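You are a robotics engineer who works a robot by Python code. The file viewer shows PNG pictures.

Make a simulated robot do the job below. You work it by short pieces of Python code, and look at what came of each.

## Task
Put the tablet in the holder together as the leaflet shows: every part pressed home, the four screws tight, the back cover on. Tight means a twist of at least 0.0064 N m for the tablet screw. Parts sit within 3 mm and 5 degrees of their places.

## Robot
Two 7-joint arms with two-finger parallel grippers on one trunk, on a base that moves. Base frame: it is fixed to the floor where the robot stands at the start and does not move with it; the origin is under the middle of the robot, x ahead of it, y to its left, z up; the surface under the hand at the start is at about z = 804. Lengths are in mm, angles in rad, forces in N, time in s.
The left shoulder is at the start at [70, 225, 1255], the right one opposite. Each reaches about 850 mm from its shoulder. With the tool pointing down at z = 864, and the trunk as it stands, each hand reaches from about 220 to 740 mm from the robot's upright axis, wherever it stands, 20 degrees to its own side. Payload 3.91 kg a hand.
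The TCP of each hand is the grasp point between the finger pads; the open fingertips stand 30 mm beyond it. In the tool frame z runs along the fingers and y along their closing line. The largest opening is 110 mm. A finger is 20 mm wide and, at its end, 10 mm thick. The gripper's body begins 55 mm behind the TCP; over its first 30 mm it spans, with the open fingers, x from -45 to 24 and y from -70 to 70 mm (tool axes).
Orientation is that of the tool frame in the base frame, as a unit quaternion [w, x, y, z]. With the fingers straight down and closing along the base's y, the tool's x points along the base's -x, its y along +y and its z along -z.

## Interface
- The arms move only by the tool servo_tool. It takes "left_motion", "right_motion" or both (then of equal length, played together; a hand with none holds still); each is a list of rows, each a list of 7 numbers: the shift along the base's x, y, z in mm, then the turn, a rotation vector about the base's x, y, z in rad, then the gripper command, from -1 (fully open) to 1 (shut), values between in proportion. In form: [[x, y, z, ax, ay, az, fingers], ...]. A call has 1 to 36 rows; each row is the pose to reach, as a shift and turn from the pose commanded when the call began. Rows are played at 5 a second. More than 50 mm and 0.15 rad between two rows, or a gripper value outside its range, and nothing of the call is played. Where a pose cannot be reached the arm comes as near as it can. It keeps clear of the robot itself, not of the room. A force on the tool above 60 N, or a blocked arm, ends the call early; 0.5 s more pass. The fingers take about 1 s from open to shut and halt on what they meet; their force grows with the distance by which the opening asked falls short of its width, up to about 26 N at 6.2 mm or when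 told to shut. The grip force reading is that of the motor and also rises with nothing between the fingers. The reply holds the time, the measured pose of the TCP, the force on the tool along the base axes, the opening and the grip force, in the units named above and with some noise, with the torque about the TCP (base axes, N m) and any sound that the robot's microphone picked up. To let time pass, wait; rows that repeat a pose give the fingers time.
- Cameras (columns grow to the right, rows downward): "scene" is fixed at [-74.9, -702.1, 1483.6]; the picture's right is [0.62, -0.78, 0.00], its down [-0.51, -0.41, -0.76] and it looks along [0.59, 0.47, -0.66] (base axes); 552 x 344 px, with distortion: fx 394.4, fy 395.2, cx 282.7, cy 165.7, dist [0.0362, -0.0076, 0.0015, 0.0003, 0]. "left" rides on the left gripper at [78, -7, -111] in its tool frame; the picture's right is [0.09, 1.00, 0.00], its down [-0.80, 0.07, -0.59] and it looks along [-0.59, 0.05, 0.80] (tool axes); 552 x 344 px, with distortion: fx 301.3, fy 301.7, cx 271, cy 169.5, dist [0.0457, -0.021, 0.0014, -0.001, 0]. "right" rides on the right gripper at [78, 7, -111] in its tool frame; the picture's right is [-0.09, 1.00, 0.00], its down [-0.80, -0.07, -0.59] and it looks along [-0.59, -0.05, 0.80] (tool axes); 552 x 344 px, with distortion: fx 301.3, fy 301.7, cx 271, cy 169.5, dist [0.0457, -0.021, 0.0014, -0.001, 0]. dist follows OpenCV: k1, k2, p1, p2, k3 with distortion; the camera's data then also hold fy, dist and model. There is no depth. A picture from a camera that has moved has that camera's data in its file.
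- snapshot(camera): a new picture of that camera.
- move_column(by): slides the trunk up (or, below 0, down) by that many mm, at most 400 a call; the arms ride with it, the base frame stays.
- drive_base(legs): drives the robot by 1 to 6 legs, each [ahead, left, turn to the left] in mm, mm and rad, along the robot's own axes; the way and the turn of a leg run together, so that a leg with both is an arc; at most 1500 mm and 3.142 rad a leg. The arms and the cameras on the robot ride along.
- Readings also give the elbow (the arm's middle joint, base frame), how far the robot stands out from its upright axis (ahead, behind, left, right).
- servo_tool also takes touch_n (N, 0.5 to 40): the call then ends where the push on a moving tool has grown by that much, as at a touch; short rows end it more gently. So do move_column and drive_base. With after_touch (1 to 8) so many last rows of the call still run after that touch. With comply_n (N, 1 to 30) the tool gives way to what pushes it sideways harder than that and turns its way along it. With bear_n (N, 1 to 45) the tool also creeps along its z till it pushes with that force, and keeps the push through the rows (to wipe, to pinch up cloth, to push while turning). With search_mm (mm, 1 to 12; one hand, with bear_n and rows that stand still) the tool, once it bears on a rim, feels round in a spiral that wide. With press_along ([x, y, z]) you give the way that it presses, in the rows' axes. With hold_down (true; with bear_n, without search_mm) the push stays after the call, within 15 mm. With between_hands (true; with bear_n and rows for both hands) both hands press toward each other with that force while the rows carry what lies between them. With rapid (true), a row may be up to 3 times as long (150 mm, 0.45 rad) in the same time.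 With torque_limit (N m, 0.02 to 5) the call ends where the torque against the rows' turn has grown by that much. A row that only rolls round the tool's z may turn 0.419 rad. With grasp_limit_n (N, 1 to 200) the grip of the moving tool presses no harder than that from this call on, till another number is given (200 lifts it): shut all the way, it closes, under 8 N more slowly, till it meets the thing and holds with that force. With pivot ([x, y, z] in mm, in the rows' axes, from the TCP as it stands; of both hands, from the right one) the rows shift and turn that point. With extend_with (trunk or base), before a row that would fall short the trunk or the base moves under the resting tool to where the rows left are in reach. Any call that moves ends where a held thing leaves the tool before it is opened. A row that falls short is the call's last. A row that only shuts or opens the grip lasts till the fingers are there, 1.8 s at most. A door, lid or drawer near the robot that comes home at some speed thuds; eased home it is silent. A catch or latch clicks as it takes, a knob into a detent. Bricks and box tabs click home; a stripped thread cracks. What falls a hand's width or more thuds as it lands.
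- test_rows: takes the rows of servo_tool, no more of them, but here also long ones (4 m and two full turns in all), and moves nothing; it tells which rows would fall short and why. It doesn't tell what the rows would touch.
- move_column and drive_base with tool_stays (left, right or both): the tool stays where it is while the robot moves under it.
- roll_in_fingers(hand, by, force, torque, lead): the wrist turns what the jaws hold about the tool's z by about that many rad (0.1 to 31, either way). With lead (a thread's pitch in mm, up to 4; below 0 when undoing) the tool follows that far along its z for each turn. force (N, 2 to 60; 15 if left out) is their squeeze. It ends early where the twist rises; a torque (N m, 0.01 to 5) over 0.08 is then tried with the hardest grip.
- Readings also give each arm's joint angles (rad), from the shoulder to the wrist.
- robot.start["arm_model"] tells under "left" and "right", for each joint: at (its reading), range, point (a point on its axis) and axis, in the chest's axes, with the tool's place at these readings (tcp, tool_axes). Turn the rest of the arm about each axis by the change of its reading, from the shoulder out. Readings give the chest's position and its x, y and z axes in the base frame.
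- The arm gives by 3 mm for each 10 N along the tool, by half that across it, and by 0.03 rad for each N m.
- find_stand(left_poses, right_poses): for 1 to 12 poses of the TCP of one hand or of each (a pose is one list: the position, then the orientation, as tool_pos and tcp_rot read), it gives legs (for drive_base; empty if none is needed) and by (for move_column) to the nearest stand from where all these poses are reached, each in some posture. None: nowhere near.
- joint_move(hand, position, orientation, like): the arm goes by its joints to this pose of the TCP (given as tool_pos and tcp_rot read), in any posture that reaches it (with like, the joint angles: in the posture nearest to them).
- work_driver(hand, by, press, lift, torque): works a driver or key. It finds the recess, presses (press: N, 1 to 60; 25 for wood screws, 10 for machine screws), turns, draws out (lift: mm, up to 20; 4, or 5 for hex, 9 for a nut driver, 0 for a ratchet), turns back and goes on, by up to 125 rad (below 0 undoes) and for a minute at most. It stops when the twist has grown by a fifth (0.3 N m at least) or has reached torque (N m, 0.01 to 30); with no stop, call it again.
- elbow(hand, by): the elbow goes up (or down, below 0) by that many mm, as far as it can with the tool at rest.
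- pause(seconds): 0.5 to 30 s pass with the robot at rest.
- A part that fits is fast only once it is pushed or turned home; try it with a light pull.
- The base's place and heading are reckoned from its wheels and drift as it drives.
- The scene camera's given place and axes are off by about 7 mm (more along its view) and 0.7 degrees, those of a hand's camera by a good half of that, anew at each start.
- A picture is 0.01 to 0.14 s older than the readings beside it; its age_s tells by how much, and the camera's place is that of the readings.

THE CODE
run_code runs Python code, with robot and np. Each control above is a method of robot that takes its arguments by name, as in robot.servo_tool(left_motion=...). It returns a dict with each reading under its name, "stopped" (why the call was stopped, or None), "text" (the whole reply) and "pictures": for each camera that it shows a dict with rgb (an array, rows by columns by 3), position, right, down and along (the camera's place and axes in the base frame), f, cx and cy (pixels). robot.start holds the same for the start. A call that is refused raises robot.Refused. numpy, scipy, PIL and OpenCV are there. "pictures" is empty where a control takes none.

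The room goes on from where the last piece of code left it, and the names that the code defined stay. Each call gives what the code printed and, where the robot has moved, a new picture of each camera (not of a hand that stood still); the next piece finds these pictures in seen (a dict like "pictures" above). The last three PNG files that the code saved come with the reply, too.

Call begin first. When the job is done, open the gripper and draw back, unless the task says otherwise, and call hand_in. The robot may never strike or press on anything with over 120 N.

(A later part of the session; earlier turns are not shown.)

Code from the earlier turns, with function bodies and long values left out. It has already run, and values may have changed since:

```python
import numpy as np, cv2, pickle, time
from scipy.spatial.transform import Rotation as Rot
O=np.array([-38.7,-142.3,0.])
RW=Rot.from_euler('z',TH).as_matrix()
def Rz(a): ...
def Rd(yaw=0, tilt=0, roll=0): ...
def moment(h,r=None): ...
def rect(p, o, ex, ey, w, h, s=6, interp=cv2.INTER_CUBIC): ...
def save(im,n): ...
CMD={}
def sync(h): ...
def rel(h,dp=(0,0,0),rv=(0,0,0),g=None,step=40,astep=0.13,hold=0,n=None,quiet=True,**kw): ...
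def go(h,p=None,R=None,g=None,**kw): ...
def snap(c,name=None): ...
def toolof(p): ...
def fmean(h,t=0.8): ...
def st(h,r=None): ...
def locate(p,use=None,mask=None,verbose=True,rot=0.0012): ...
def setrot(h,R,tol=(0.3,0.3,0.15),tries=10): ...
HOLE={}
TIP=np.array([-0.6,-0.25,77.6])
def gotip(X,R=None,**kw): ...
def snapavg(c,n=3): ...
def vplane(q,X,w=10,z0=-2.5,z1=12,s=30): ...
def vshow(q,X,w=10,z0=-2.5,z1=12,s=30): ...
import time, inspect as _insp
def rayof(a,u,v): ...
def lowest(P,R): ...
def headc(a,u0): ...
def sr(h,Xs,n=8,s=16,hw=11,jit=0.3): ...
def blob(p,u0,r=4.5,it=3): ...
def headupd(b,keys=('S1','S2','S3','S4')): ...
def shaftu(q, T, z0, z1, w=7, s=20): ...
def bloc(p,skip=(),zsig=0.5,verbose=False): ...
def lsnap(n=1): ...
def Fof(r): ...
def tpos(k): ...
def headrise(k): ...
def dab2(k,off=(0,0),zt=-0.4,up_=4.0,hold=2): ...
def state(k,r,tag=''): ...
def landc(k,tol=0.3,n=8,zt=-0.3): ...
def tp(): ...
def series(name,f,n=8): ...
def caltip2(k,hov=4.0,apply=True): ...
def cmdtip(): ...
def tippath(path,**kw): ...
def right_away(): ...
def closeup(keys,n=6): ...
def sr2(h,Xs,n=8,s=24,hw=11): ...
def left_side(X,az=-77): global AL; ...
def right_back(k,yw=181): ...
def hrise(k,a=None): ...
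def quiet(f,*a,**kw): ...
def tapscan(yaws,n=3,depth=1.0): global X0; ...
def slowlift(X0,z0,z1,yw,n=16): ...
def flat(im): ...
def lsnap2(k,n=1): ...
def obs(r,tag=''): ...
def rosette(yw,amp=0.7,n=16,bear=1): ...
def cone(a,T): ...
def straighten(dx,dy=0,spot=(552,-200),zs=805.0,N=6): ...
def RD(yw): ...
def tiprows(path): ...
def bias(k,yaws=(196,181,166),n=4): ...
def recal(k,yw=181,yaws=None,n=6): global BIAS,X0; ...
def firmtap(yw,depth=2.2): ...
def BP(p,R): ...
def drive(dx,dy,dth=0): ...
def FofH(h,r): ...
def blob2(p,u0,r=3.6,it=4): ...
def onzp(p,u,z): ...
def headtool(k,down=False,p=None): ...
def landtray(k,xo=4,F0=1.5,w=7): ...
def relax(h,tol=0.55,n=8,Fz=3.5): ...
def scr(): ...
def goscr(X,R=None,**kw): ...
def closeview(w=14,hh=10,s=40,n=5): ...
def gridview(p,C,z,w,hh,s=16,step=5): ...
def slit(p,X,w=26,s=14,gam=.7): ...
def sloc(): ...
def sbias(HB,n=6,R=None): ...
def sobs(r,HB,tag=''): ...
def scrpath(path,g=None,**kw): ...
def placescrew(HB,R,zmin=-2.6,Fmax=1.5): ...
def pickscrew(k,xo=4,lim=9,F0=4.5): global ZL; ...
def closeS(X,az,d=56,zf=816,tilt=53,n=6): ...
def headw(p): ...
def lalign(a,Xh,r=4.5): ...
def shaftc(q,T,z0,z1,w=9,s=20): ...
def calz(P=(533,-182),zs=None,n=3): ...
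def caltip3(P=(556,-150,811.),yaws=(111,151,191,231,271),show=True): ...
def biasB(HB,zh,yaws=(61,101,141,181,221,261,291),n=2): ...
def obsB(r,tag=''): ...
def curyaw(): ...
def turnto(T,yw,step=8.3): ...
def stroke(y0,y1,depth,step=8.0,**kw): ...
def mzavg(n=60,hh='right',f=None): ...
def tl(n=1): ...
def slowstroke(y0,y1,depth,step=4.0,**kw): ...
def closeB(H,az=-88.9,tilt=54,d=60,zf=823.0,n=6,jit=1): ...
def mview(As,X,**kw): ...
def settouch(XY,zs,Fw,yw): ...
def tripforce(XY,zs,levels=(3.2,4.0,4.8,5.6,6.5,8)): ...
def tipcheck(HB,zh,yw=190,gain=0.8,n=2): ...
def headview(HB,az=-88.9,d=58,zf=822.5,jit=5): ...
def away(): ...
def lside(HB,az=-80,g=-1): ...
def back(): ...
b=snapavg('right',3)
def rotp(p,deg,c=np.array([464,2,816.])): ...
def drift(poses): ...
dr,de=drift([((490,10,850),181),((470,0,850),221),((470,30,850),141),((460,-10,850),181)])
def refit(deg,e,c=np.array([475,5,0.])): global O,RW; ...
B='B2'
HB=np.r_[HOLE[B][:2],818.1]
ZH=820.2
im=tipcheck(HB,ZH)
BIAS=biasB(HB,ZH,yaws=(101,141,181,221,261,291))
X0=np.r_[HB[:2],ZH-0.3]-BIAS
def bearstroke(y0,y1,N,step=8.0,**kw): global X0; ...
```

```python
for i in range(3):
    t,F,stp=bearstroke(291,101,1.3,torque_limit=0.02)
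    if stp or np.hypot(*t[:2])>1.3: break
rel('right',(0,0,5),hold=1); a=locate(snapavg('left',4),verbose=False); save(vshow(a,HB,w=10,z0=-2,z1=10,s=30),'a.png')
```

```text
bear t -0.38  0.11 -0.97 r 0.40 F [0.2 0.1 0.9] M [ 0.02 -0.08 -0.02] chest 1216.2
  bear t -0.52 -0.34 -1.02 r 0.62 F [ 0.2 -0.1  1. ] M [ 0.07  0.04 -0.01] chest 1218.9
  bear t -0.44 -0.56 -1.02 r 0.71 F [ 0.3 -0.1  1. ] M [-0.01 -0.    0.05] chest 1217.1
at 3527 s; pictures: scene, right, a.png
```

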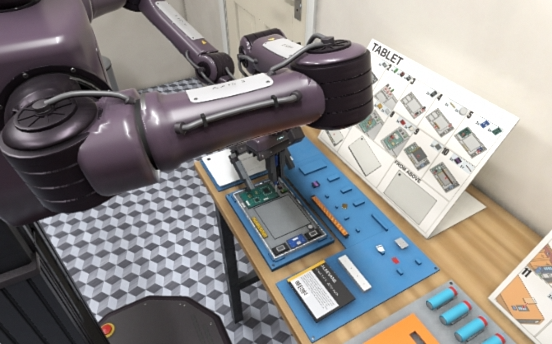

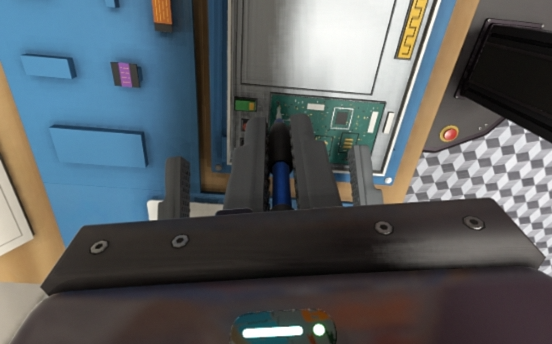

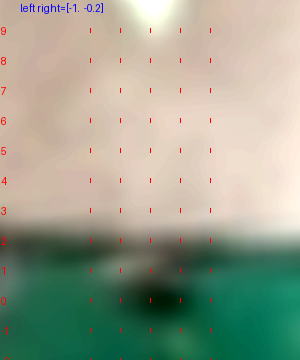

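```python
rel('right',(0,0,8)); gotip(np.array([490,20,830.]),RD(101)); turnto(np.array([490,20,825.]),200)
def bearseq(XY,zs,N,yaws,lim=0.02):
    Z0=np.r_[XY,zs]-BIAS; y0=yaws[0]; turnto(Z0+[0,0,2],y0); tippath([(Z0+[0,0,0.1],y0)]*2); Z=cmdtip()
    r=quiet(tippath,[(Z,y0)]*4+[(Z,y) for y in yaws[1:]]+[(Z,yaws[-1])]*2,bear_n=N,press_along=[0,0,-1],torque_limit=lim); print('  N',N,'F',Fof(r).round(1),r['stopped'])
    sync('right'); rel('right',(0,0,3)); return r['stopped']
up_=list(range(200,233,8)); 
for N in (2,3,4):
    print('plain cw'); s1=bearseq((490,20),815.1,N,list(range(232,160,-8)))
    print('ccw then cw'); s2=bearseq((490,20),815.1,N,up_+list(range(224,130,-8)))
    print('cw ccw cw'); s3=bearseq((490,20),815.1,N,[224,216,208,200]+up_[1:]+list(range(224,150,-8)))
    if s1: break
```

```text
plain cw
  N 2 F [-0.2 -0.2  1.7] None
ccw then cw
  N 2 F [ 0.5 -0.6  1.9] None
cw ccw cw
  N 2 F [ 0.5 -0.5  1.8] None
plain cw
  N 3 F [0.3 0.2 2.6] None
ccw then cw
  N 3 F [-0.1 -0.4  3.3] None
cw ccw cw
  N 3 F [ 0.5 -0.4  3. ] None
plain cw
  N 4 F [-0.1 -0.7 -0.1] stopped in row 7 (right hand): the torque grew by the amount asked; the commanded pose is now the measured one
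ccw then cw
  N 4 F [-0.1  0.6  3.6] None
cw ccw cw
  N 4 F [ 0.2 -0.1  3.8] None
at 3604 s; pictures: scene, right
```

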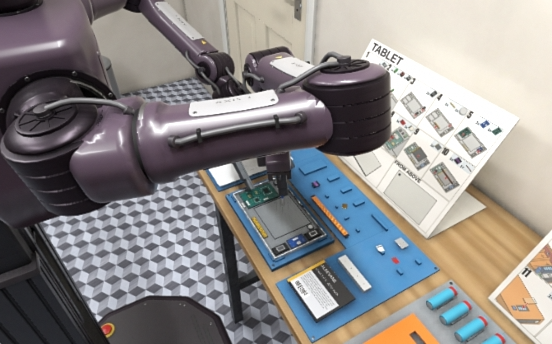

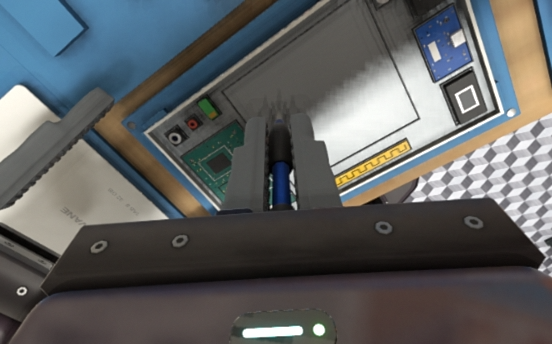

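```python
rel('right',(0,0,25)); Z=cmdtip()
for stp_ in (8,16,25):
    turnto(Z,260); r=quiet(tippath,[(Z,260-stp_*i) for i in (1,2,3)]+[(Z,260-stp_*3)]*2,torque_limit=0.02,rapid=stp_>8); print(stp_,r['stopped'],r['t'])
    if r['stopped']: Z=cmdtip()
st('right')
```

```text
8 None 3609.2
16 None 3611.5
25 None 3614.2
right t 3614.2 p [487.   17.7 918.1] ypr [-175.    -5.4   -0.1] F [-0.1  0.2 -0.9] M [-0.01 -0.   -0.06] w 11.1 gf 25.8 q5,7 -1.136 -0.119
at 3614 s; pictures: scene, right
```

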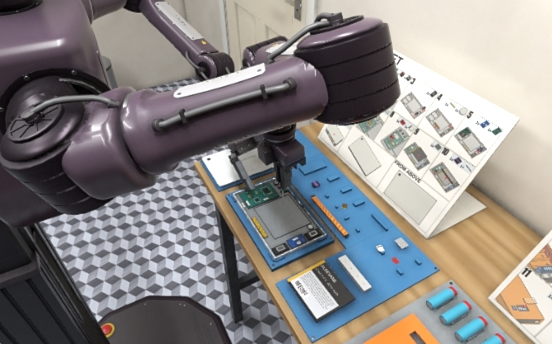

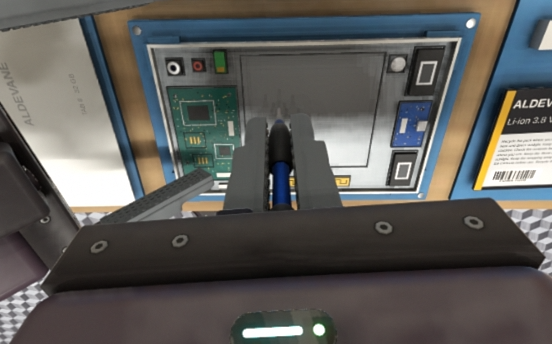

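```python
turnto(np.r_[HB[:2],830],190); im=tipcheck(HB,ZH-1); BIAS=biasB(HB,ZH-1,yaws=(101,141,181,221,261,291)); X0=np.r_[HB[:2],ZH-1.1]-BIAS
for i in range(6):
    t,F,stp=bearstroke(291,101,2.0,torque_limit=0.02)
    if stp or np.hypot(*t[:2])>1.3: break
```

```text
shaft 1.16 width 1.5 contrast 14
   shaft 1.55 width 1.9 contrast 18
  TIP [-6.83 -0.12 76.33]
  bias [ 0.7   0.62 -1.9 ] [0.38 0.56 0.3 ] 12
[[ 1.3   0.8   0.65  0.69  0.43  0.32]
 [ 1.2   1.01  0.91  0.69  0.23 -0.34]
 [-1.88 -2.1  -2.19 -1.95 -1.9  -1.39]]
  bear t  0.58  0.33 -1.38 r 0.66 F [-0.3 -0.1  2.4] M [-0.01  0.01 -0.02] chest 1211.4
  bear t -0.88 -0.28 -2.61 r 0.92 F [-1.3  0.4  1.7] M [0.04 0.09 0.01] chest 1213.2
  bear t  0.31 -0.76 -2.55 r 0.82 F [-0.  -1.7  2.4] M [-0.12  0.02  0.  ] chest 1214.3
  bear t  0.74 -1.00 -2.43 r 1.24 F [ 0.6 -0.3  0.6] M [-0.05 -0.02  0.  ] chest 1212.4
  bear t  0.72 -0.36 -1.55 r 0.81 F [0.4 0.5 2.1] M [-0.02 -0.02  0.02] chest 1214.2
  bear t  0.80 -0.06 -1.50 r 0.80 F [ 0.3 -0.2  2.4] M [-0.09 -0.06 -0.03] chest 1211.7
at 3704 s; pictures: scene, right
```

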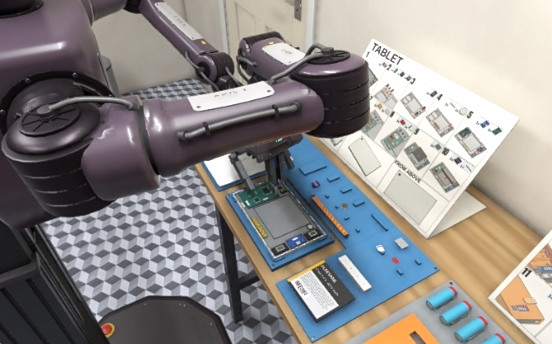

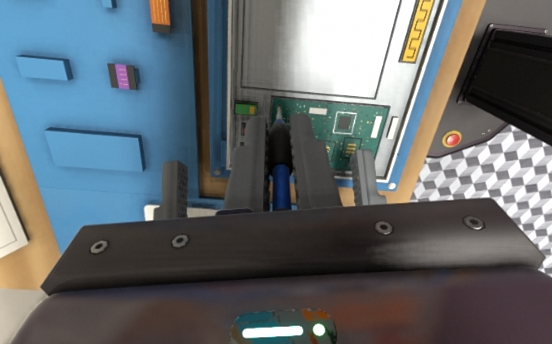

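```python
TIP[0]=-5.9; TIPD=np.zeros(3)
def cmdtip(): return CMD['right'][0]+CMD['right'][1]@(TIP+TIPD)
def gotip(X,R=None,**kw):
    R=CMD['right'][1] if R is None else R
    return go('right',np.array(X,float)-R@(TIP+TIPD),R,**kw)
def tiprows(path):
    p0,R0=CMD['right']; rows=[]
    for T,yw in path:
        R=RD(yw) if np.isscalar(yw) else yw; P=np.array(T,float)-R@(TIP+TIPD)
        rows.append([*map(float,RW@(P-p0)),*map(float,RW@Rot.from_matrix(R@R0.T).as_rotvec()),1.0])
    return rows,P,R
def biasB(HB,zh,yaws=(101,141,181,221,261,291),n=2):
    global TIPD
    A=[];Y=[];Zs=[]
    for yw in yaws:
        turnto(np.r_[HB[:2],zh+4],yw)
        for i in range(n):
            gotip(np.r_[HB[:2],zh+3+i%2],RD(yw),hold=1); e=tl()-cmdtip(); R=Rd(yw); A+=[[1,0,R[0,0],R[0,1]],[0,1,R[1,0],R[1,1]]]; Y+=[e[0],e[1]]; Zs.append(e[2])
    A=np.array(A);Y=np.array(Y); x=np.linalg.lstsq(np.vstack([A,[[0,0,.7,0],[0,0,0,.7]]]),np.r_[Y,0,0],rcond=None)[0]; TIPD=TIPD+[x[2],x[3],0]
    print('  bias',x[:2],'z %.2f'%np.mean(Zs),'turning part',x[2:],'res sd %.2f'%(A@x-Y).std(),'z by yaw',np.reshape(Zs,(-1,n)).mean(1)); return np.r_[x[:2],np.mean(Zs)]
def tipcheck(P=(458,92,821.),yaws=(190,190,280,100),gain=0.9):
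    P=np.array(P); turnto(cmdtip()*[1,1,0]+[0,0,840],curyaw()); gotip(P+[0,0,20]); turnto(P+[0,0,20],190); a0=quiet(locate,snapavg('left',2),verbose=False); A=[];Y=[];ims=[]
    for i,yw in enumerate(yaws):
        turnto(P+[0,0,2],yw); gotip(P+[0,0,0.5*(i%2)],RD(yw),hold=1); T=tl(); a=quiet(locate,snapavg('left',2),verbose=False)
        i0,ex=vplane(a0,T,8,1.0,6.0,20); i1,_=vplane(a,T,8,1.0,6.0,20); g=(i1.astype(float)-i0)[...,0].mean(0); u=(np.arange(len(g))+.5)/20-4
        base=np.percentile(g,25); w=np.clip((g-base-0.25*(g.max()-base))/(0.35*(g.max()-base)),0,1); uc=(u*w).sum()/w.sum(); ims+=[vshow(a,T,w=8,z0=-3,z1=9,s=20)]
        print('   yaw',yw,'shaft %.2f width %.1f contrast %.0f'%(uc,w.sum()/20,g.max()-base))
        if g.max()-base>35 and 1.5<w.sum()/20<2.8: A.append([*(CMD['right'][1].T@ex)[:2],1]); Y.append(uc)
    x=np.linalg.lstsq(np.array(A+[[0,1,0],[0,0,.7],[.1,0,0]]),np.array(Y+[0,0,0]),rcond=None)[0]; TIP[:2]+=gain*x[:2]; print('  d',x,'TIP',TIP); rel('right',(0,0,8)); return np.hstack(ims)
rel('right',(0,0,15)); lside(np.array([489,94,818.1]),az=-80); gotip(cmdtip(),RD(101)); turnto(cmdtip(),181); setrot('right',RD(181))
save(tipcheck(),'a.png')
```

```text
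rot err [-0.11  0.14 -0.14] tries 8
   yaw 190 shaft 0.32 width 2.3 contrast 72
   yaw 190 shaft 0.40 width 2.4 contrast 66
   yaw 280 shaft -0.44 width 2.3 contrast 64
   yaw 100 shaft 0.31 width 2.4 contrast 77
  d [-0.48  0.2  -0.06] TIP [-6.33  0.06 76.33]
at 3730 s; pictures: scene, right, left, a.png
```

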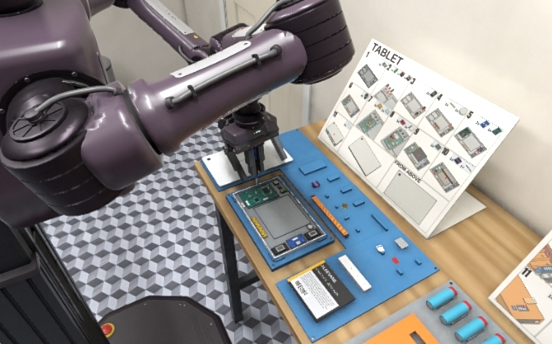

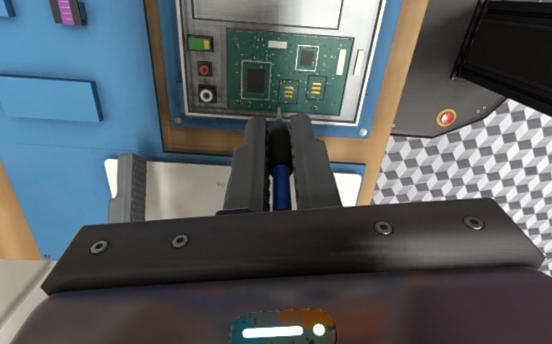

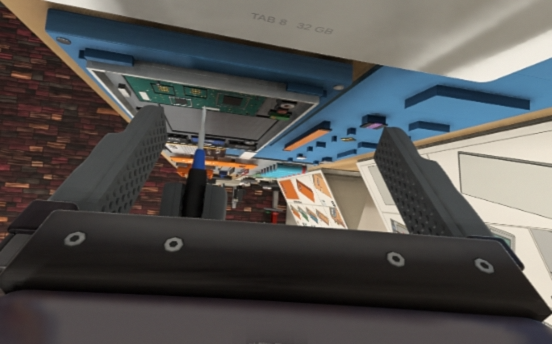

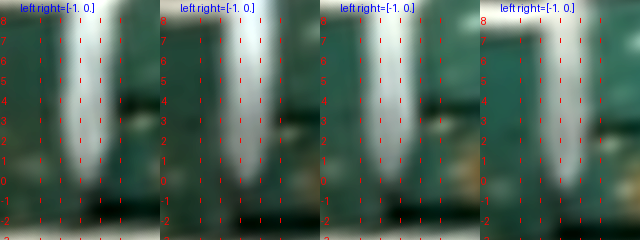

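```python
TIP[1]=0.18; PIV=[46.]
def RD(yw):
    a=np.r_[TIP[0],TIP[1]*0.3,PIV[0]]; a/=np.linalg.norm(a); v=np.cross(a,[0,0,1.]); return Rd(yw)@Rot.from_rotvec(v*np.arcsin(np.linalg.norm(v))/max(np.linalg.norm(v),1e-9)).as_matrix()
gotip(np.r_[HB[:2],832],RD(curyaw())); BIAS=biasB(HB,ZH-1.4); X0=np.r_[HB[:2],ZH-1.5]-BIAS
for i in range(4):
    t,F,stp=bearstroke(291,101,2.0,torque_limit=0.02)
    if stp or np.hypot(*t[:2])>1.2 or t[2]<-2.2: break
```

```text
bias [ 1.29 -0.  ] z -1.48 turning part [ 0.14 -0.23] res sd 0.35 z by yaw [-1.75 -1.82 -1.37 -1.03 -1.72 -1.18]
  bear t -0.05 -0.27 -1.42 r 0.27 F [0.  0.  2.2] M [-0.05 -0.01  0.  ] chest 1215.1
  bear t  0.09 -0.30 -1.39 r 0.31 F [ 0.8 -0.2  1.6] M [-0.03 -0.08 -0.02] chest 1213.2
  bear t  0.13  0.24 -1.57 r 0.27 F [-0.1  0.3  2. ] M [-0.    0.01 -0.02] chest 1212.7
  bear t  0.19 -0.11 -1.37 r 0.22 F [0.  0.  1.9] M [0.01 0.03 0.03] chest 1214.2
at 3798 s; pictures: scene, right
```

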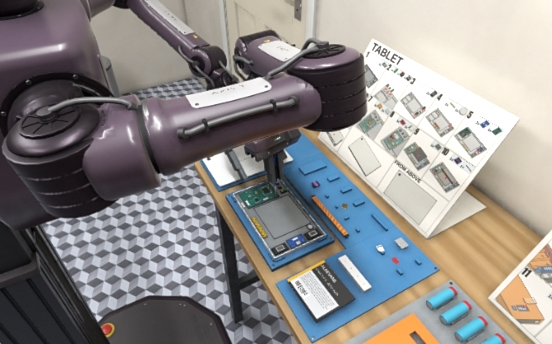

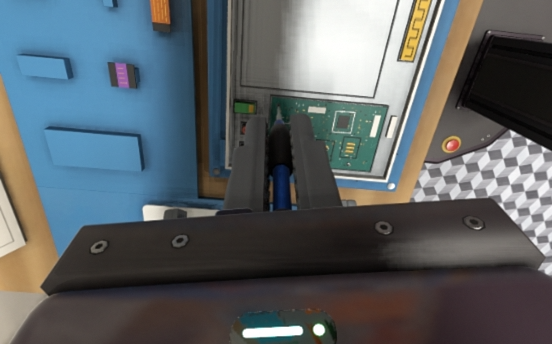

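```python
def headview(HB,az=-88.9,d=58,zf=822.5,jit=5):
    As=closeB(HB,az=az,d=d,n=2,jit=jit,zf=zf); s=60; ims=[]; side=[]
    for a in As: ims.append(rect(a,np.array([HB[0]+4,HB[1]-4,818.9]),np.array([-1.,0,0]),np.array([0,1.,0]),8,8,s).astype(np.float32))
    ref_=ims[0].mean(2); out=[]
    for im in ims:
        M=np.eye(2,3,dtype=np.float32)
        try: cv2.findTransformECC(cv2.GaussianBlur(ref_,(0,0),6),cv2.GaussianBlur(im.mean(2),(0,0),6),M,cv2.MOTION_TRANSLATION)
        except Exception as e: print('ecc failed')
        out.append(cv2.warpAffine(im,M,(8*s,8*s),flags=cv2.INTER_LINEAR|cv2.WARP_INVERSE_MAP,borderMode=cv2.BORDER_REPLICATE))
    m=np.mean(out,0)[...,0]; m=np.minimum(m,np.percentile(m[150:330,150:330],80)); m=m+0.8*(m-cv2.GaussianBlur(m,(0,0),(12))); lo,hi=np.percentile(m[120:360,120:360],[0.2,99])
    top_=np.repeat((np.clip((m-lo)/(hi-lo),0,1)*255).astype(np.uint8)[...,None],3,2)[60:420,60:420]
    return np.hstack([top_,vshow(As[0],HB,w=8,z0=-2,z1=4,s=60)])
away(); i0=headview(HB); save(i0,'a.png')
```

```text
cam [491.26 112.01 846.83] elev 26.5
at 3811 s; pictures: scene, right, left, a.png
```

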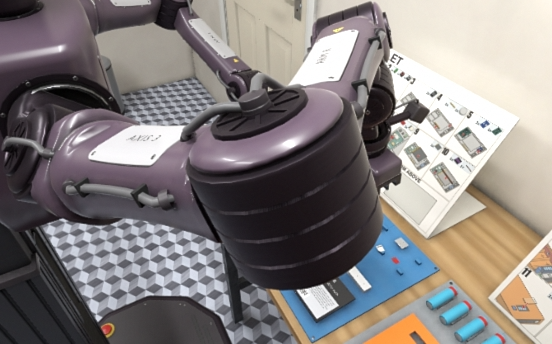

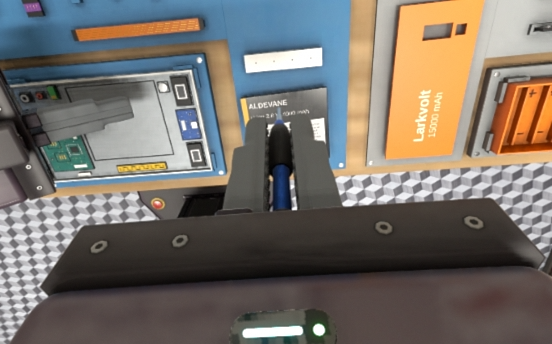

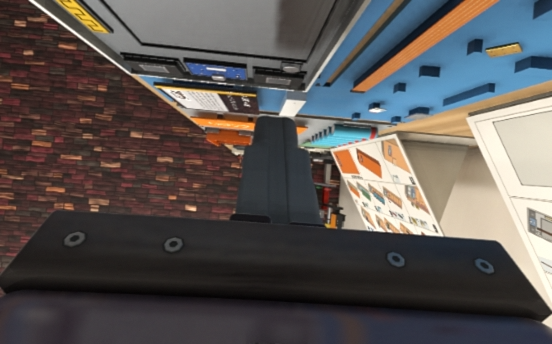

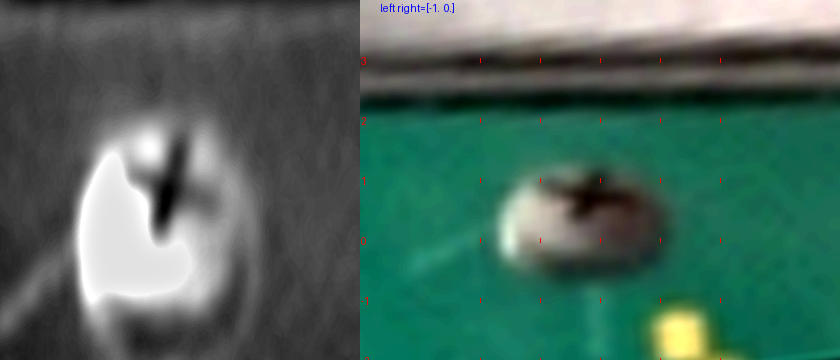

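```python
lside(np.array([489,94,818.1]),az=-80); back()
def wallpush(Fs,tol=0.35):
    turnto(np.array([515,30,827.]),271); gotip(np.array([520.5,30,827.])-BIAS,Rd(271)); gotip(np.array([521.5,30,818.3])-BIAS,Rd(271),hold=1)
    for i in range(25):
        F=fmean('right',0.8); e=Fs+F[0]
        if abs(e)<tol: break
        dx=0.7 if -F[0]<0.4 else np.clip(e*0.4,-1,1)
        rel('right',(dx,0,0.6*(-1)**i if abs(dx)<0.6 else 0),hold=1)
    F=fmean('right',3.0); r_=CMD['right'][1]@TIP/1000; Mz0=r_[0]*F[1]-r_[1]*F[0]; print('  wall F',F,'Mz0 %.4f'%Mz0,'-> threshold %.4f'%(0.02+Mz0)); return Mz0
def probe(XT,depth,n=12,step=8):
    T0=cmdtip(); y=271
    path=[(T0+[-2,0,0],Rd(y)),(T0+[-4,0,6],Rd(y)),((T0+XT)/2+[0,0,7],RD(y)),(XT+[0,0,4],y),(XT+[0,0,3],y),(XT+[0,0,1.5],y),(XT+[0,0,0.3],y),(XT+[0,0,-depth*.6],y)]
    path+=[(XT+[0,0,-depth],y-step*(i+1)) for i in range(n)]; y=y-step*n
    path+=[(XT+[0,0,4],y),(XT+[0,0,6],Rd(y))]
    r=quiet(tippath,path,torque_limit=0.02); T=tl(); print('  probe:',r['stopped'],'| tip',(T-np.r_[HB[:2],ZH]).round(2),'yaw',round(curyaw()))
    rel('right',(0,0,5)); gotip(cmdtip(),RD(curyaw())); return r['stopped']
XF=np.array([490,25,823.])
wallpush(2.2); mzavg(40); probe(XF,0)
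wallpush(3.9); mzavg(40); probe(XF,0)
```

```text
wall F [-2.45  0.41  0.48] Mz0 -0.0154 -> threshold 0.0046
   F [-2.36  0.02  0.12] Mz at tip 0.0092 +- 0.0036 halves -0.0105 -0.0010
  probe: stopped in row 3 (right hand): the torque grew by the amount asked; the commanded pose is now the measured one | tip [ 30.03 -24.67   3.54] yaw 271
  wall F [-0.13 -0.05 -0.16] Mz0 -0.0008 -> threshold 0.0192
   F [-0.04 -0.03 -0.2 ] Mz at tip -0.0007 +- 0.0032 halves 0.0020 -0.0040
  probe: stopped in row 4 (right hand): the torque grew by the amount asked; the commanded pose is now the measured one | tip [ 41.75 -27.02   5.65] yaw 271
at 3922 s; pictures: scene, right, left
```

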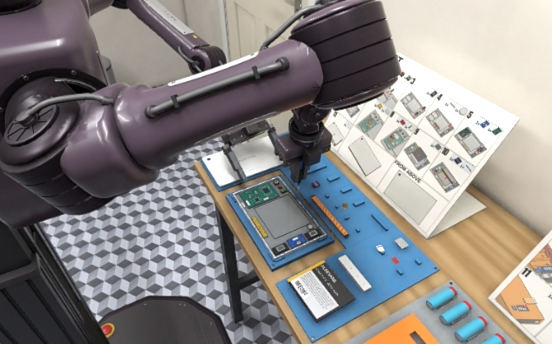

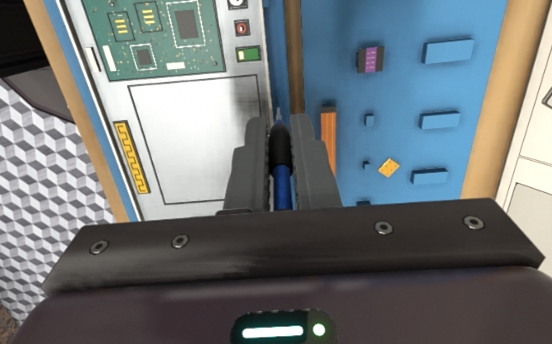

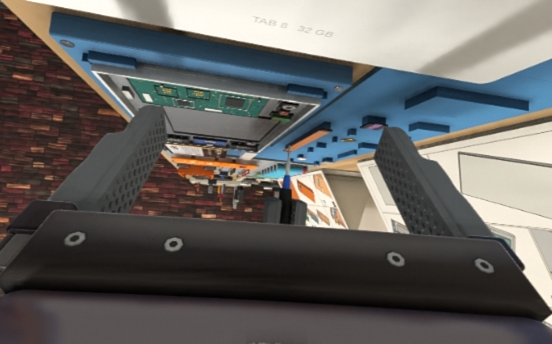

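```python
gotip(np.array([500,40,835.]),RD(271)); turnto(np.array([490,50,835.]),190); setrot('right',RD(190)); save(tipcheck(),'b.png')
gotip(np.r_[HB[:2],832],RD(curyaw())); BIAS=biasB(HB,ZH-1.4,yaws=(121,161,201,241,281)); X0=np.r_[HB[:2],ZH-1.5]-BIAS
for i in range(2):
    t,F,stp=bearstroke(271,121,3.0,torque_limit=0.02)
    if stp: break
away(); i1=headview(HB); save(np.vstack([i0,i1]),'a.png')
```

```text
rot err [-0.12  0.14  0.04] tries 0
   yaw 190 shaft 0.75 width 2.4 contrast 98
   yaw 190 shaft 0.81 width 2.3 contrast 94
   yaw 280 shaft 0.09 width 2.3 contrast 84
   yaw 100 shaft -0.23 width 2.3 contrast 71
  d [-0.78 -0.2  -0.04] TIP [-7.03 -0.   76.33]
  bias [-0.76 -0.46] z 1.09 turning part [0.28 0.51] res sd 0.25 z by yaw [0.67 1.44 1.14 0.93 1.27]
  bear t -0.10  0.21 -1.65 r 0.23 F [-0.4  0.7  2.6] M [0.07 0.02 0.  ] chest 1215.6
  bear t -0.69 -1.22 -2.29 r 1.40 F [-1.4 -1.   2.1] M [-0.1   0.08  0.  ] chest 1215.0
  cam [490.33 113.17 847.74] elev 26.7
at 3984 s; pictures: scene, right, left, b.png, a.png
```

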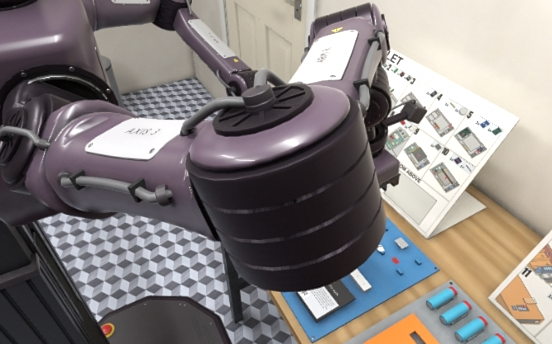

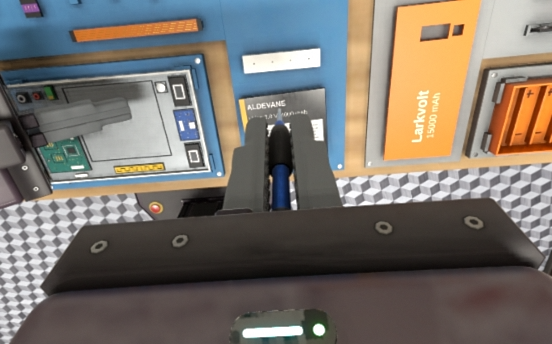

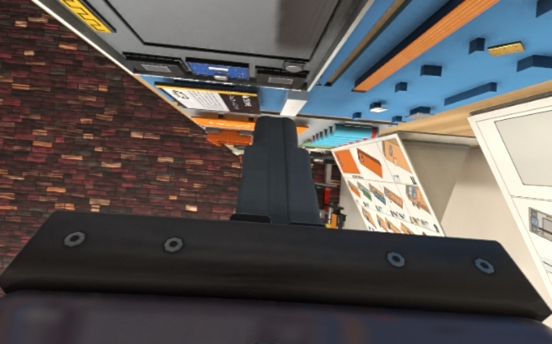

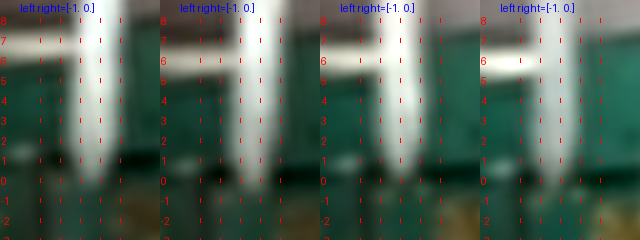

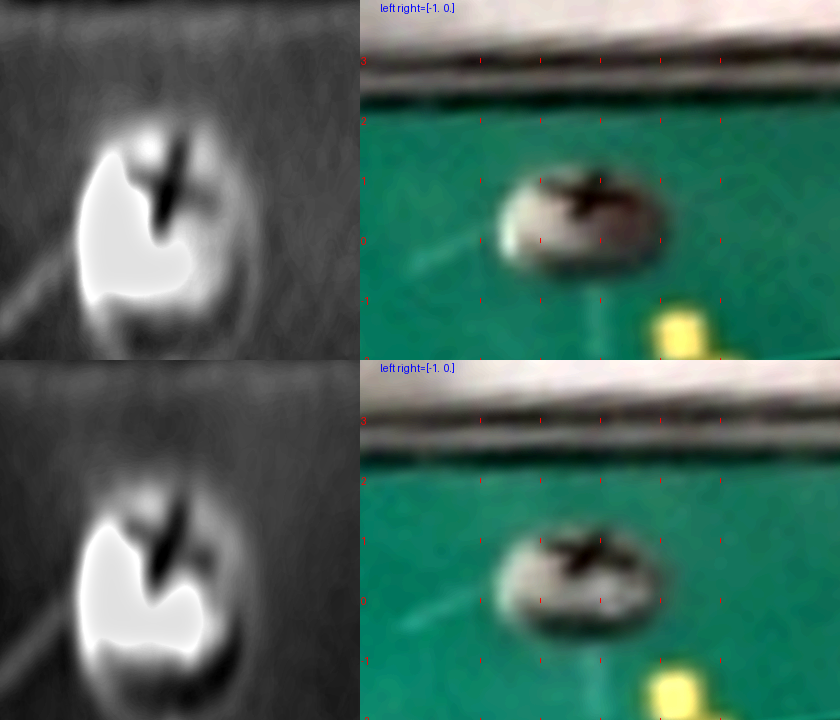

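```python
lside(np.array([489,94,818.1]),az=-80); gotip(np.array([490,20,860.]),RD(181)); turnto(np.array([490,20,825.]),281)
F=settouch((490,20),815.1,3.2,281); Z=cmdtip(); y=281; M=[];Fs=[];ts=[]; t0_=time.time()
for i in range(56):
    y-=3.3; r=quiet(tippath,[(Z,y)]); M.append(moment('right',r)); Fs.append(RW.T@np.array(r['right_contact_force'])); ts.append(r['t'])
    if i%4==3: Z=Z+[0,0,0.1*(np.mean([f[2] for f in Fs[-4:]])-3.0)]
M=np.array(M);Fs=np.array(Fs); print('Mz %.4f +- %.4f'%(M[:,2].mean(),M[:,2].std()/len(M)**.5),'F',Fs.mean(0),Fs.std(0),'dt',np.diff(ts).mean(),'wall',time.time()-t0_)
rel('right',(0,0,8))
```

```text
Mz 0.0021 +- 0.0028 F [ 0.02 -0.16  2.83] [0.75 0.61 1.41] dt 0.5018181818181802 wall 47.26415514945984
at 4039 s; pictures: scene, right, left
```

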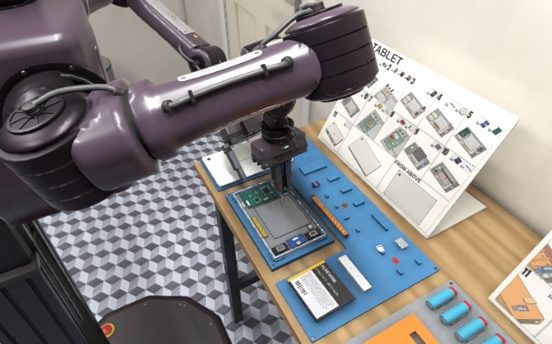

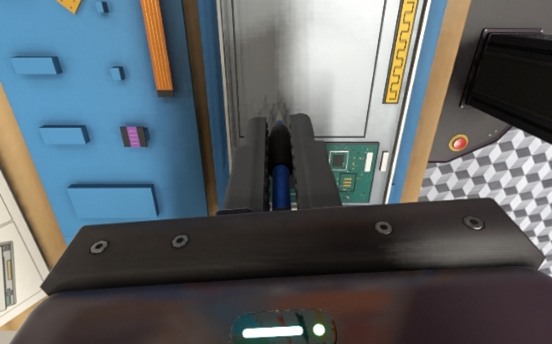

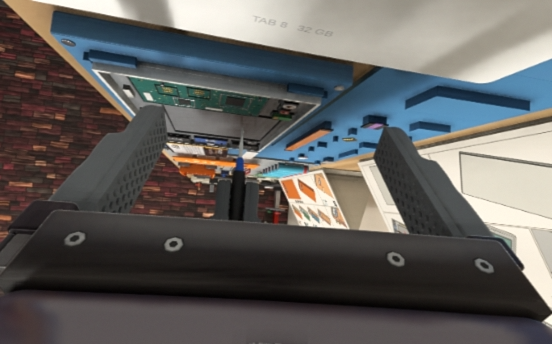

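```python
PIV[0]=57.
def regrip(target=(0.8,0.0),spot=(490,20)):
    turnto(np.r_[spot,825.],181); F=settouch(spot,815.1,2.0,181); T=cmdtip()
    r=rel('right',(0,0,0),g=1,hold=4,grasp_limit_n=7); st('right')
    L=np.hypot(TIP[0],57)+TIP[2]-57; TIP[:]=[target[0],TIP[1],L]
    r=gotip(T,Rd(181),n=8,hold=3); st('right'); print(fmean('right',1))
    r=rel('right',(0,0,0),g=1,hold=5,grasp_limit_n=200); st('right'); rel('right',(0,0,8),hold=1); st('right')
regrip(); TIPD[:]=0; TIP[0]=0.0; setrot('right',Rd(181))
p=snap('right'); a=snapavg('left',2); T=tl(); save(np.hstack([vshow(quiet(locate,a,verbose=False),T,w=16,z0=-4,z1=44,s=14)]),'a.png')
```

```text
right t 4052.0 p [489.2  21.  891.1] ypr [-178.8   -6.9    0.1] F [-0.1 -0.4  1.7] M [ 0.03 -0.04  0.  ] w 11.3 gf 8.7 q5,7 -0.915 0.031
right t 4054.3 p [490.6  22.  891.7] ypr [-178.7   -0.3    0.5] F [ 0.2 -1.   1.7] M [-0.05 -0.04 -0.03] w 11.4 gf 7.9 q5,7 -0.934 -0.028
[ 0.61 -0.59  1.23]
right t 4056.6 p [491.1  21.7 891.7] ypr [-178.8    0.4    0.2] F [-0.3 -0.4  2.2] M [-0.    0.03  0.02] w 11.2 gf 26.3 q5,7 -0.932 -0.037
right t 4057.3 p [490.5  22.  898.8] ypr [-178.8    0.4    0.2] F [-1.  -0.4 -0.5] M [0.02 0.02 0.02] w 11.2 gf 25.8 q5,7 -0.942 -0.033
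  rot err [-0.08 -0.04  0.1 ] tries 3
at 4059 s; pictures: scene, right, a.png
```

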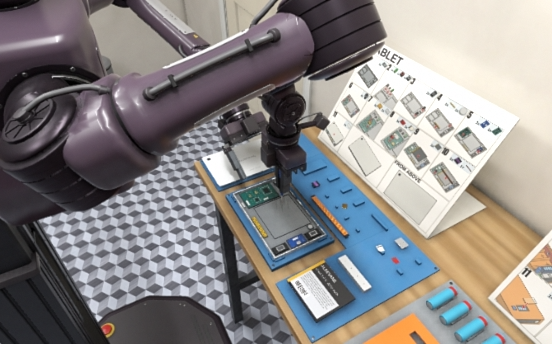

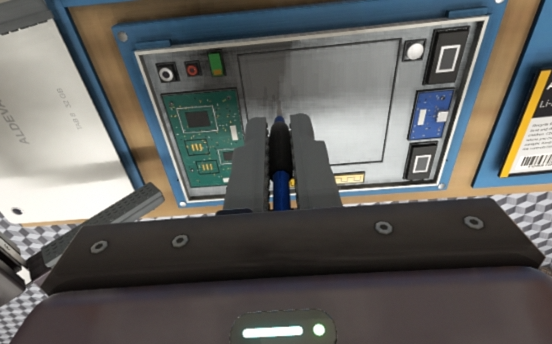

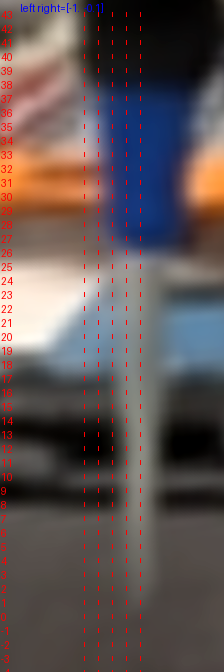

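```python
TIP[0]=-2.2; TILT=[0.]
def RD(yw):
    return Rd(yw)@Rot.from_rotvec([0,TILT[0],0]).as_matrix()
save(tipcheck(),'a.png')
gotip(np.array([490,20,830.]),RD(curyaw())); F=settouch((490,20),815.1,2.0,181); T=tl(2); print(T,F,TIP); rel('right',(0,0,8))
```

```text
yaw 190 shaft -0.51 width 2.2 contrast 73
   yaw 190 shaft -0.72 width 2.3 contrast 87
   yaw 280 shaft -0.58 width 2.4 contrast 94
   yaw 100 shaft 0.20 width 2.2 contrast 74
  d [ 0.36  0.31 -0.18] TIP [-1.88  0.27 76.77]
[490.57  19.39 814.52] 1.73 [-1.88  0.27 76.77]
at 4083 s; pictures: scene, a.png
```

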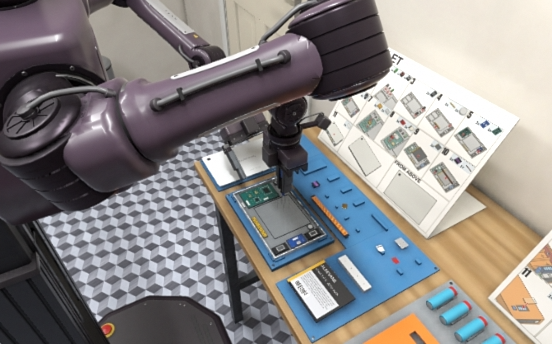

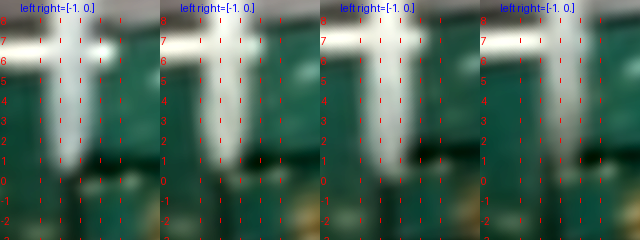

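```python
TIP[:]=[-1.8,0.2,76.2]; TILT[0]=-0.0105
def quickbias(P,yw=271,n=5):
    turnto(np.array(P)+[0,0,3],yw); E=[]
    for i in range(n): gotip(np.array(P)+[0,0,i%2],RD(yw),hold=1); E.append(tl()-cmdtip())
    return np.mean(E,0)
def wallpush(Fs,tol=0.45):
    global BIAS
    BIAS=quickbias((505,40,826.)); gotip(np.array([520.5,38,826.])-BIAS,RD(271)); gotip(np.array([521.8,38,817.6])-BIAS,RD(271),hold=1); x0=cmdtip()[0]
    for i in range(14):
        F=fmean('right',0.8); e=Fs+F[0]
        if abs(e)<tol or cmdtip()[0]-x0>6: break
        dx=0.8 if -F[0]<0.4 else np.clip(e*0.4,-1,1)
        rel('right',(dx,0,0.6*(-1)**i if abs(dx)<0.6 else 0),hold=1)
    F=fmean('right',2.0); r_=CMD['right'][1]@TIP/1000; Mz0=r_[0]*F[1]-r_[1]*F[0]; print('  wall F',F,'Mz0 %.4f'%Mz0,'-> threshold %.4f'%(0.02+Mz0)); return Mz0
def probe(XY,zc,depth,n=13,step=8):
    XT=np.r_[XY,zc]-BIAS; T0=cmdtip(); y=271
    path=[(T0+[-3,0,0],y),(T0+[-5,0,6],y),(T0*.65+XT*.35+[0,0,7],y),(T0*.3+XT*.7+[0,0,6],y),(XT+[0,0,4],y),(XT+[0,0,3],y),(XT+[0,0,1.5],y),(XT+[0,0,0.3],y),(XT+[0,0,-depth*.6],y),(XT+[0,0,-depth],y)]
    path+=[(XT+[0,0,-depth],y-step*(i+1)) for i in range(n)]; path+=[path[-1]]*2
    r=quiet(tippath,path,torque_limit=0.02); T=tl(); print('  probe:',(r['stopped'] or 'no stop')[:40],'| tip',(T-np.r_[XY,zc]).round(2),'yaw',round(curyaw()),'F',Fof(r).round(1))
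    rel('right',(0,0,6)); gotip(cmdtip(),RD(curyaw())); return r['stopped']
wallpush(3.6); probe((495,30),823,0)
wallpush(3.6); probe((495,30),815.2,0.8)
BIAS=quickbias((505,40,826.)); gotip(np.array([520,38,819.])-BIAS); probe((495,30),815.2,0.8)
```

```text
wall F [-3.24 -0.24 -0.05] Mz0 -0.0085 -> threshold 0.0115
  probe: no stop | tip [-0.09  0.01 -0.36] yaw 167 F [ 0.2 -0.2  0. ]
  wall F [-3.24 -0.46  0.67] Mz0 -0.0085 -> threshold 0.0115
  probe: no stop | tip [-0.07  0.03 -0.13] yaw 167 F [ 0.3 -0.3  2.1]
  probe: no stop | tip [-0.41  0.04 -0.14] yaw 167 F [-0.  -0.7  2. ]
at 4146 s; pictures: scene, right
```

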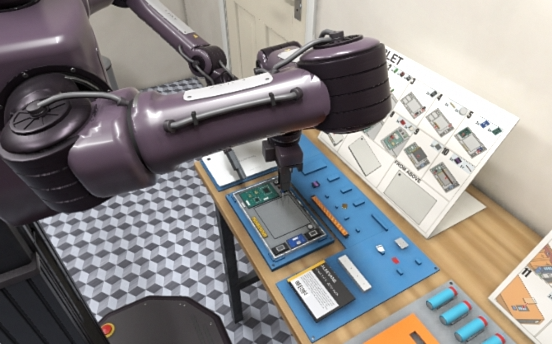

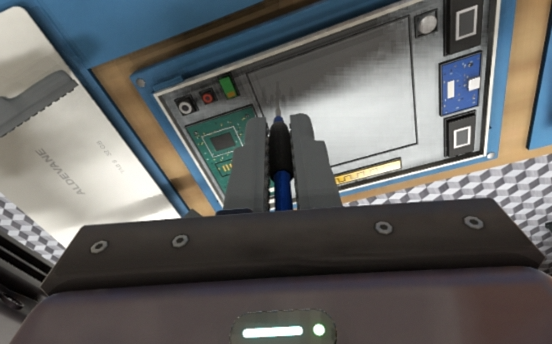

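```python
wallpush(4.2); probe((495,30),815.2,1.15)
wallpush(4.2); probe((495,30),815.2,1.15)
```

```text
wall F [-4.1   0.88 -0.14] Mz0 -0.0104 -> threshold 0.0096
  probe: no stop | tip [-0.34 -0.06 -0.17] yaw 167 F [-0.1 -0.   4.6]
  wall F [-4.34  0.15  0.13] Mz0 -0.0112 -> threshold 0.0088
  probe: stopped in row 23 (right hand): the torq | tip [0.19 0.19 0.01] yaw 180 F [0.4 0.4 0.3]
at 4204 s; pictures: scene, right
```

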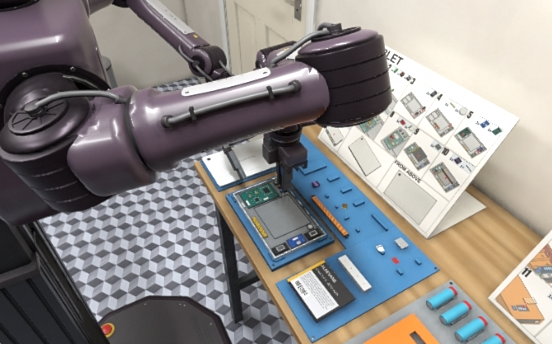

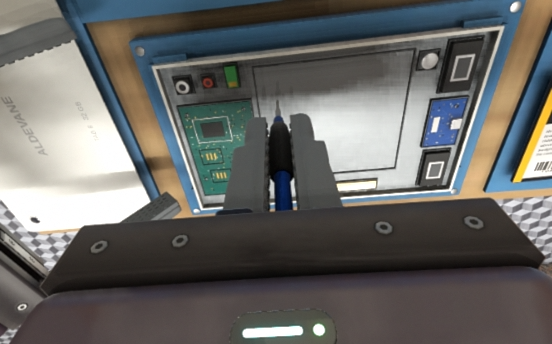

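```python
TILT[0]=-0.07; gotip(cmdtip(),RD(curyaw()))
wallpush(4.0); T0=cmdtip()
path=[(T0+[-1.5*min(i+1,4),0,max(0,i-2)*1.5],271-4*(i+1)) for i in range(8)]
r=quiet(tippath,path,torque_limit=0.02); print(r['stopped']); rel('right',(-3,0,6))
```

```text
wall F [-3.71 -0.19 -0.05] Mz0 -0.0265 -> threshold -0.0065
None
at 4226 s; pictures: scene, right
```

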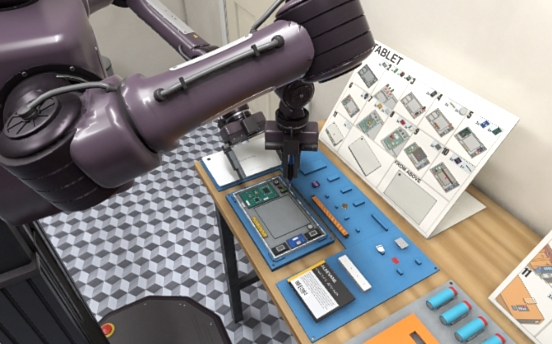

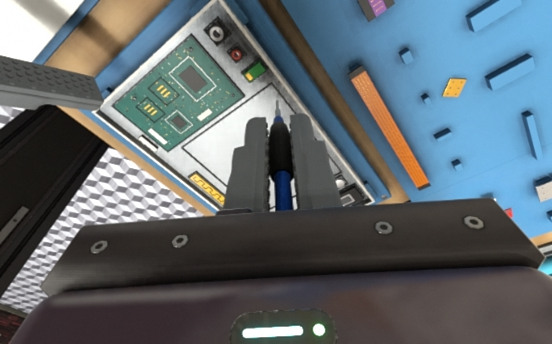

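```python
import inspect as _insp
TILT[0]=0.0
B='B1'; HB=np.r_[HOLE[B][:2],818.1]; ZH=820.2
gotip(cmdtip()*[1,1,0]+[0,0,842],RD(curyaw()))
im=tipcheck(); save(im,'a.png')
im2=tipcheck(); save(im2,'b.png')
st('right'); st('left')
```

```text
yaw 190 shaft -0.09 width 2.3 contrast 76
   yaw 190 shaft -0.16 width 2.3 contrast 73
   yaw 280 shaft 0.61 width 2.3 contrast 84
   yaw 100 shaft -0.70 width 2.2 contrast 54
  d [ 0.23 -0.42 -0.01] TIP [-1.59 -0.17 76.2 ]
   yaw 190 shaft -0.03 width 2.3 contrast 82
   yaw 190 shaft -0.15 width 2.2 contrast 69
   yaw 280 shaft -0.04 width 2.2 contrast 72
   yaw 100 shaft -0.16 width 2.2 contrast 70
  d [ 0.03 -0.04 -0.08] TIP [-1.57 -0.21 76.2 ]
right t 4256.9 p [458.2  90.1 906.6] ypr [100.2  -0.3  -0.4] F [ 0.2 -0.3  0.1] M [ 0.01 -0.02  0.03] w 11.1 gf 26.1 q5,7 -1.23 1.459
left t 4256.9 p [490.4 145.4 865.1] ypr [-80.2  48.2  -0.2] F [-0.8  0.3  0.6] M [-0.02 -0.01  0.  ] w 109.4 gf 0.1 q5,7 -0.318 1.051
at 4257 s; pictures: scene, right, a.png, b.png
```

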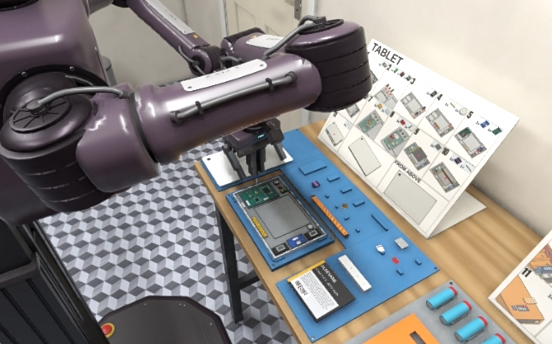

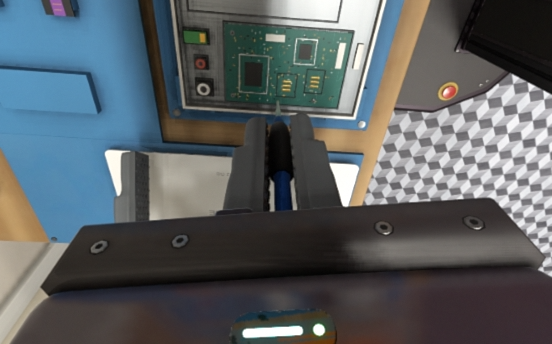

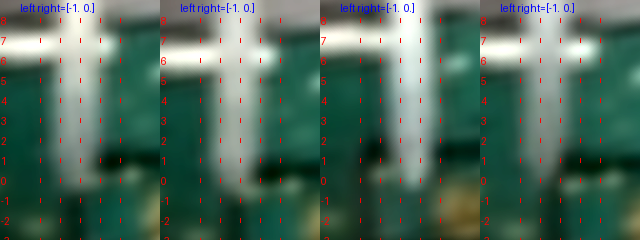

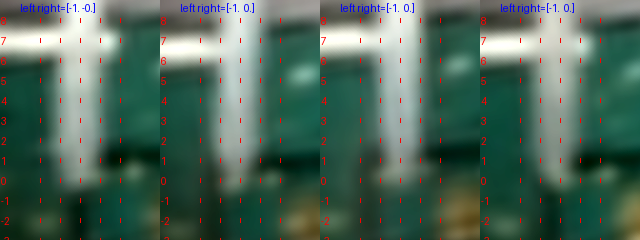

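```python
gotip(np.r_[HB[:2],828],RD(curyaw()))
zh=820.2
BIAS=biasB(HB,zh); X0=np.r_[HB[:2],zh-0.1]-BIAS
def runstrokes(n,N,y0=291,y1=101,tq=0.02,jump=0.6):
    out=[]; last=None
    for i in range(n):
        t,F,s=bearstroke(y0,y1,N,torque_limit=tq); out.append(t)
        if s or np.hypot(*t[:2])>1.2 or (last is not None and last-t[2]>jump): print('break',s); break
        last=t[2]
    return np.array(out)
o=runstrokes(4,2.2)
```

```text
bias [ 0.18 -0.19] z 0.51 turning part [ 0.3  -0.15] res sd 0.25 z by yaw [0.13 0.29 0.6  0.44 0.95 0.65]
  bear t -0.00 -0.20 -0.27 r 0.20 F [-0.9  0.5  1.8] M [-0.    0.06 -0.03] chest 1220.1
  bear t  0.06 -0.20 -0.45 r 0.21 F [-0.4  0.2  2. ] M [-0.03  0.06  0.02] chest 1220.7
  bear t  0.25 -0.02 -0.46 r 0.25 F [-0.6 -0.5  2.4] M [0.03 0.07 0.01] chest 1220.7
  bear t  0.33  0.02 -0.70 r 0.33 F [0.7 0.9 2.6] M [-0.04 -0.06 -0.02] chest 1218.8
at 4318 s; pictures: scene, right
```

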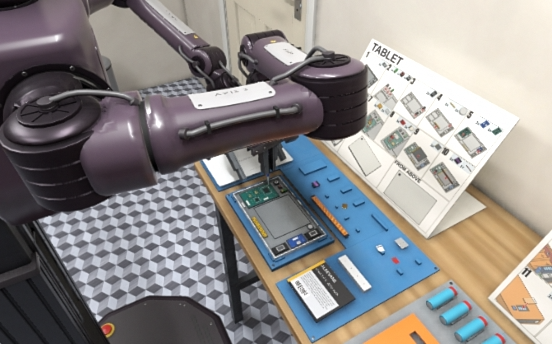

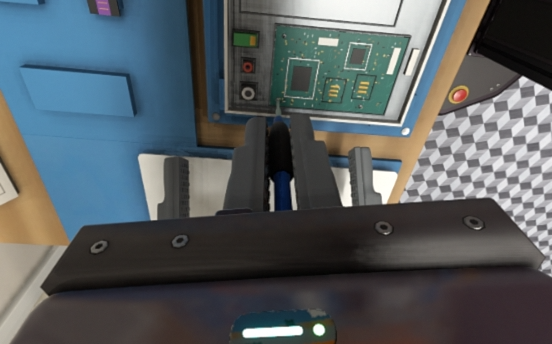

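```python
o=runstrokes(5,2.4)
```

```text
bear t  0.30  0.04 -0.83 r 0.31 F [-1.   0.   3.8] M [0.03 0.09 0.  ] chest 1220.9
  bear t  0.38  0.16 -0.95 r 0.41 F [-0.3 -0.2  2.7] M [-0.02  0.03  0.03] chest 1220.0
  bear t -0.09  0.18 -1.09 r 0.21 F [-0.4  1.2  2.3] M [ 0.06  0.01 -0.01] chest 1219.0
  bear t  0.08  0.37 -1.36 r 0.38 F [ 0.3 -0.2  2.2] M [-0.06  0.02 -0.01] chest 1216.6
  bear t  0.08  0.58 -1.51 r 0.59 F [-1.  -0.3  2.7] M [0.   0.04 0.01] chest 1215.8
at 4380 s; pictures: scene
```

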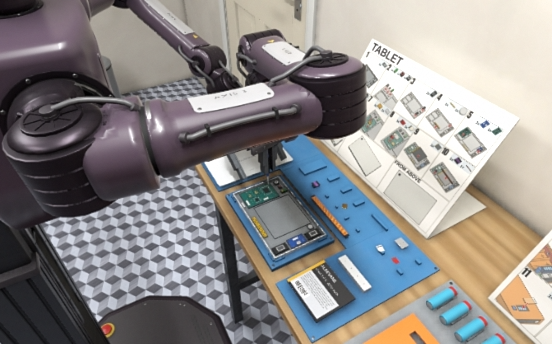

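```python
im=tipcheck(); save(im,'a.png')
gotip(np.r_[HB[:2],828],RD(curyaw()))
zh=ZH-1.5
BIAS=biasB(HB,zh+0.5); X0=np.r_[HB[:2],zh-0.1]-BIAS
o=runstrokes(3,2.4)
```

```text
yaw 190 shaft -0.08 width 2.3 contrast 81
   yaw 190 shaft -0.10 width 2.2 contrast 69
   yaw 280 shaft -0.43 width 2.3 contrast 86
   yaw 100 shaft 0.06 width 2.2 contrast 60
  d [-0.11  0.15 -0.16] TIP [-1.66 -0.07 76.2 ]
  bias [ 0.14 -0.19] z 0.55 turning part [-0.19  0.05] res sd 0.33 z by yaw [ 1.18  0.32 -0.18  0.18  1.03  0.78]
  bear t  0.00 -0.26 -1.48 r 0.26 F [0.3 0.2 1.5] M [ 0.03 -0.04  0.01] chest 1212.7
  bear t  0.06 -0.27 -1.58 r 0.28 F [-0.4 -0.1  2.2] M [ 0.1   0.05 -0.02] chest 1207.3
  bear t  0.23 -0.19 -1.59 r 0.30 F [-0.2 -0.4  2.6] M [ 0.    0.07 -0.01] chest 1209.8
at 4449 s; pictures: scene, a.png
```

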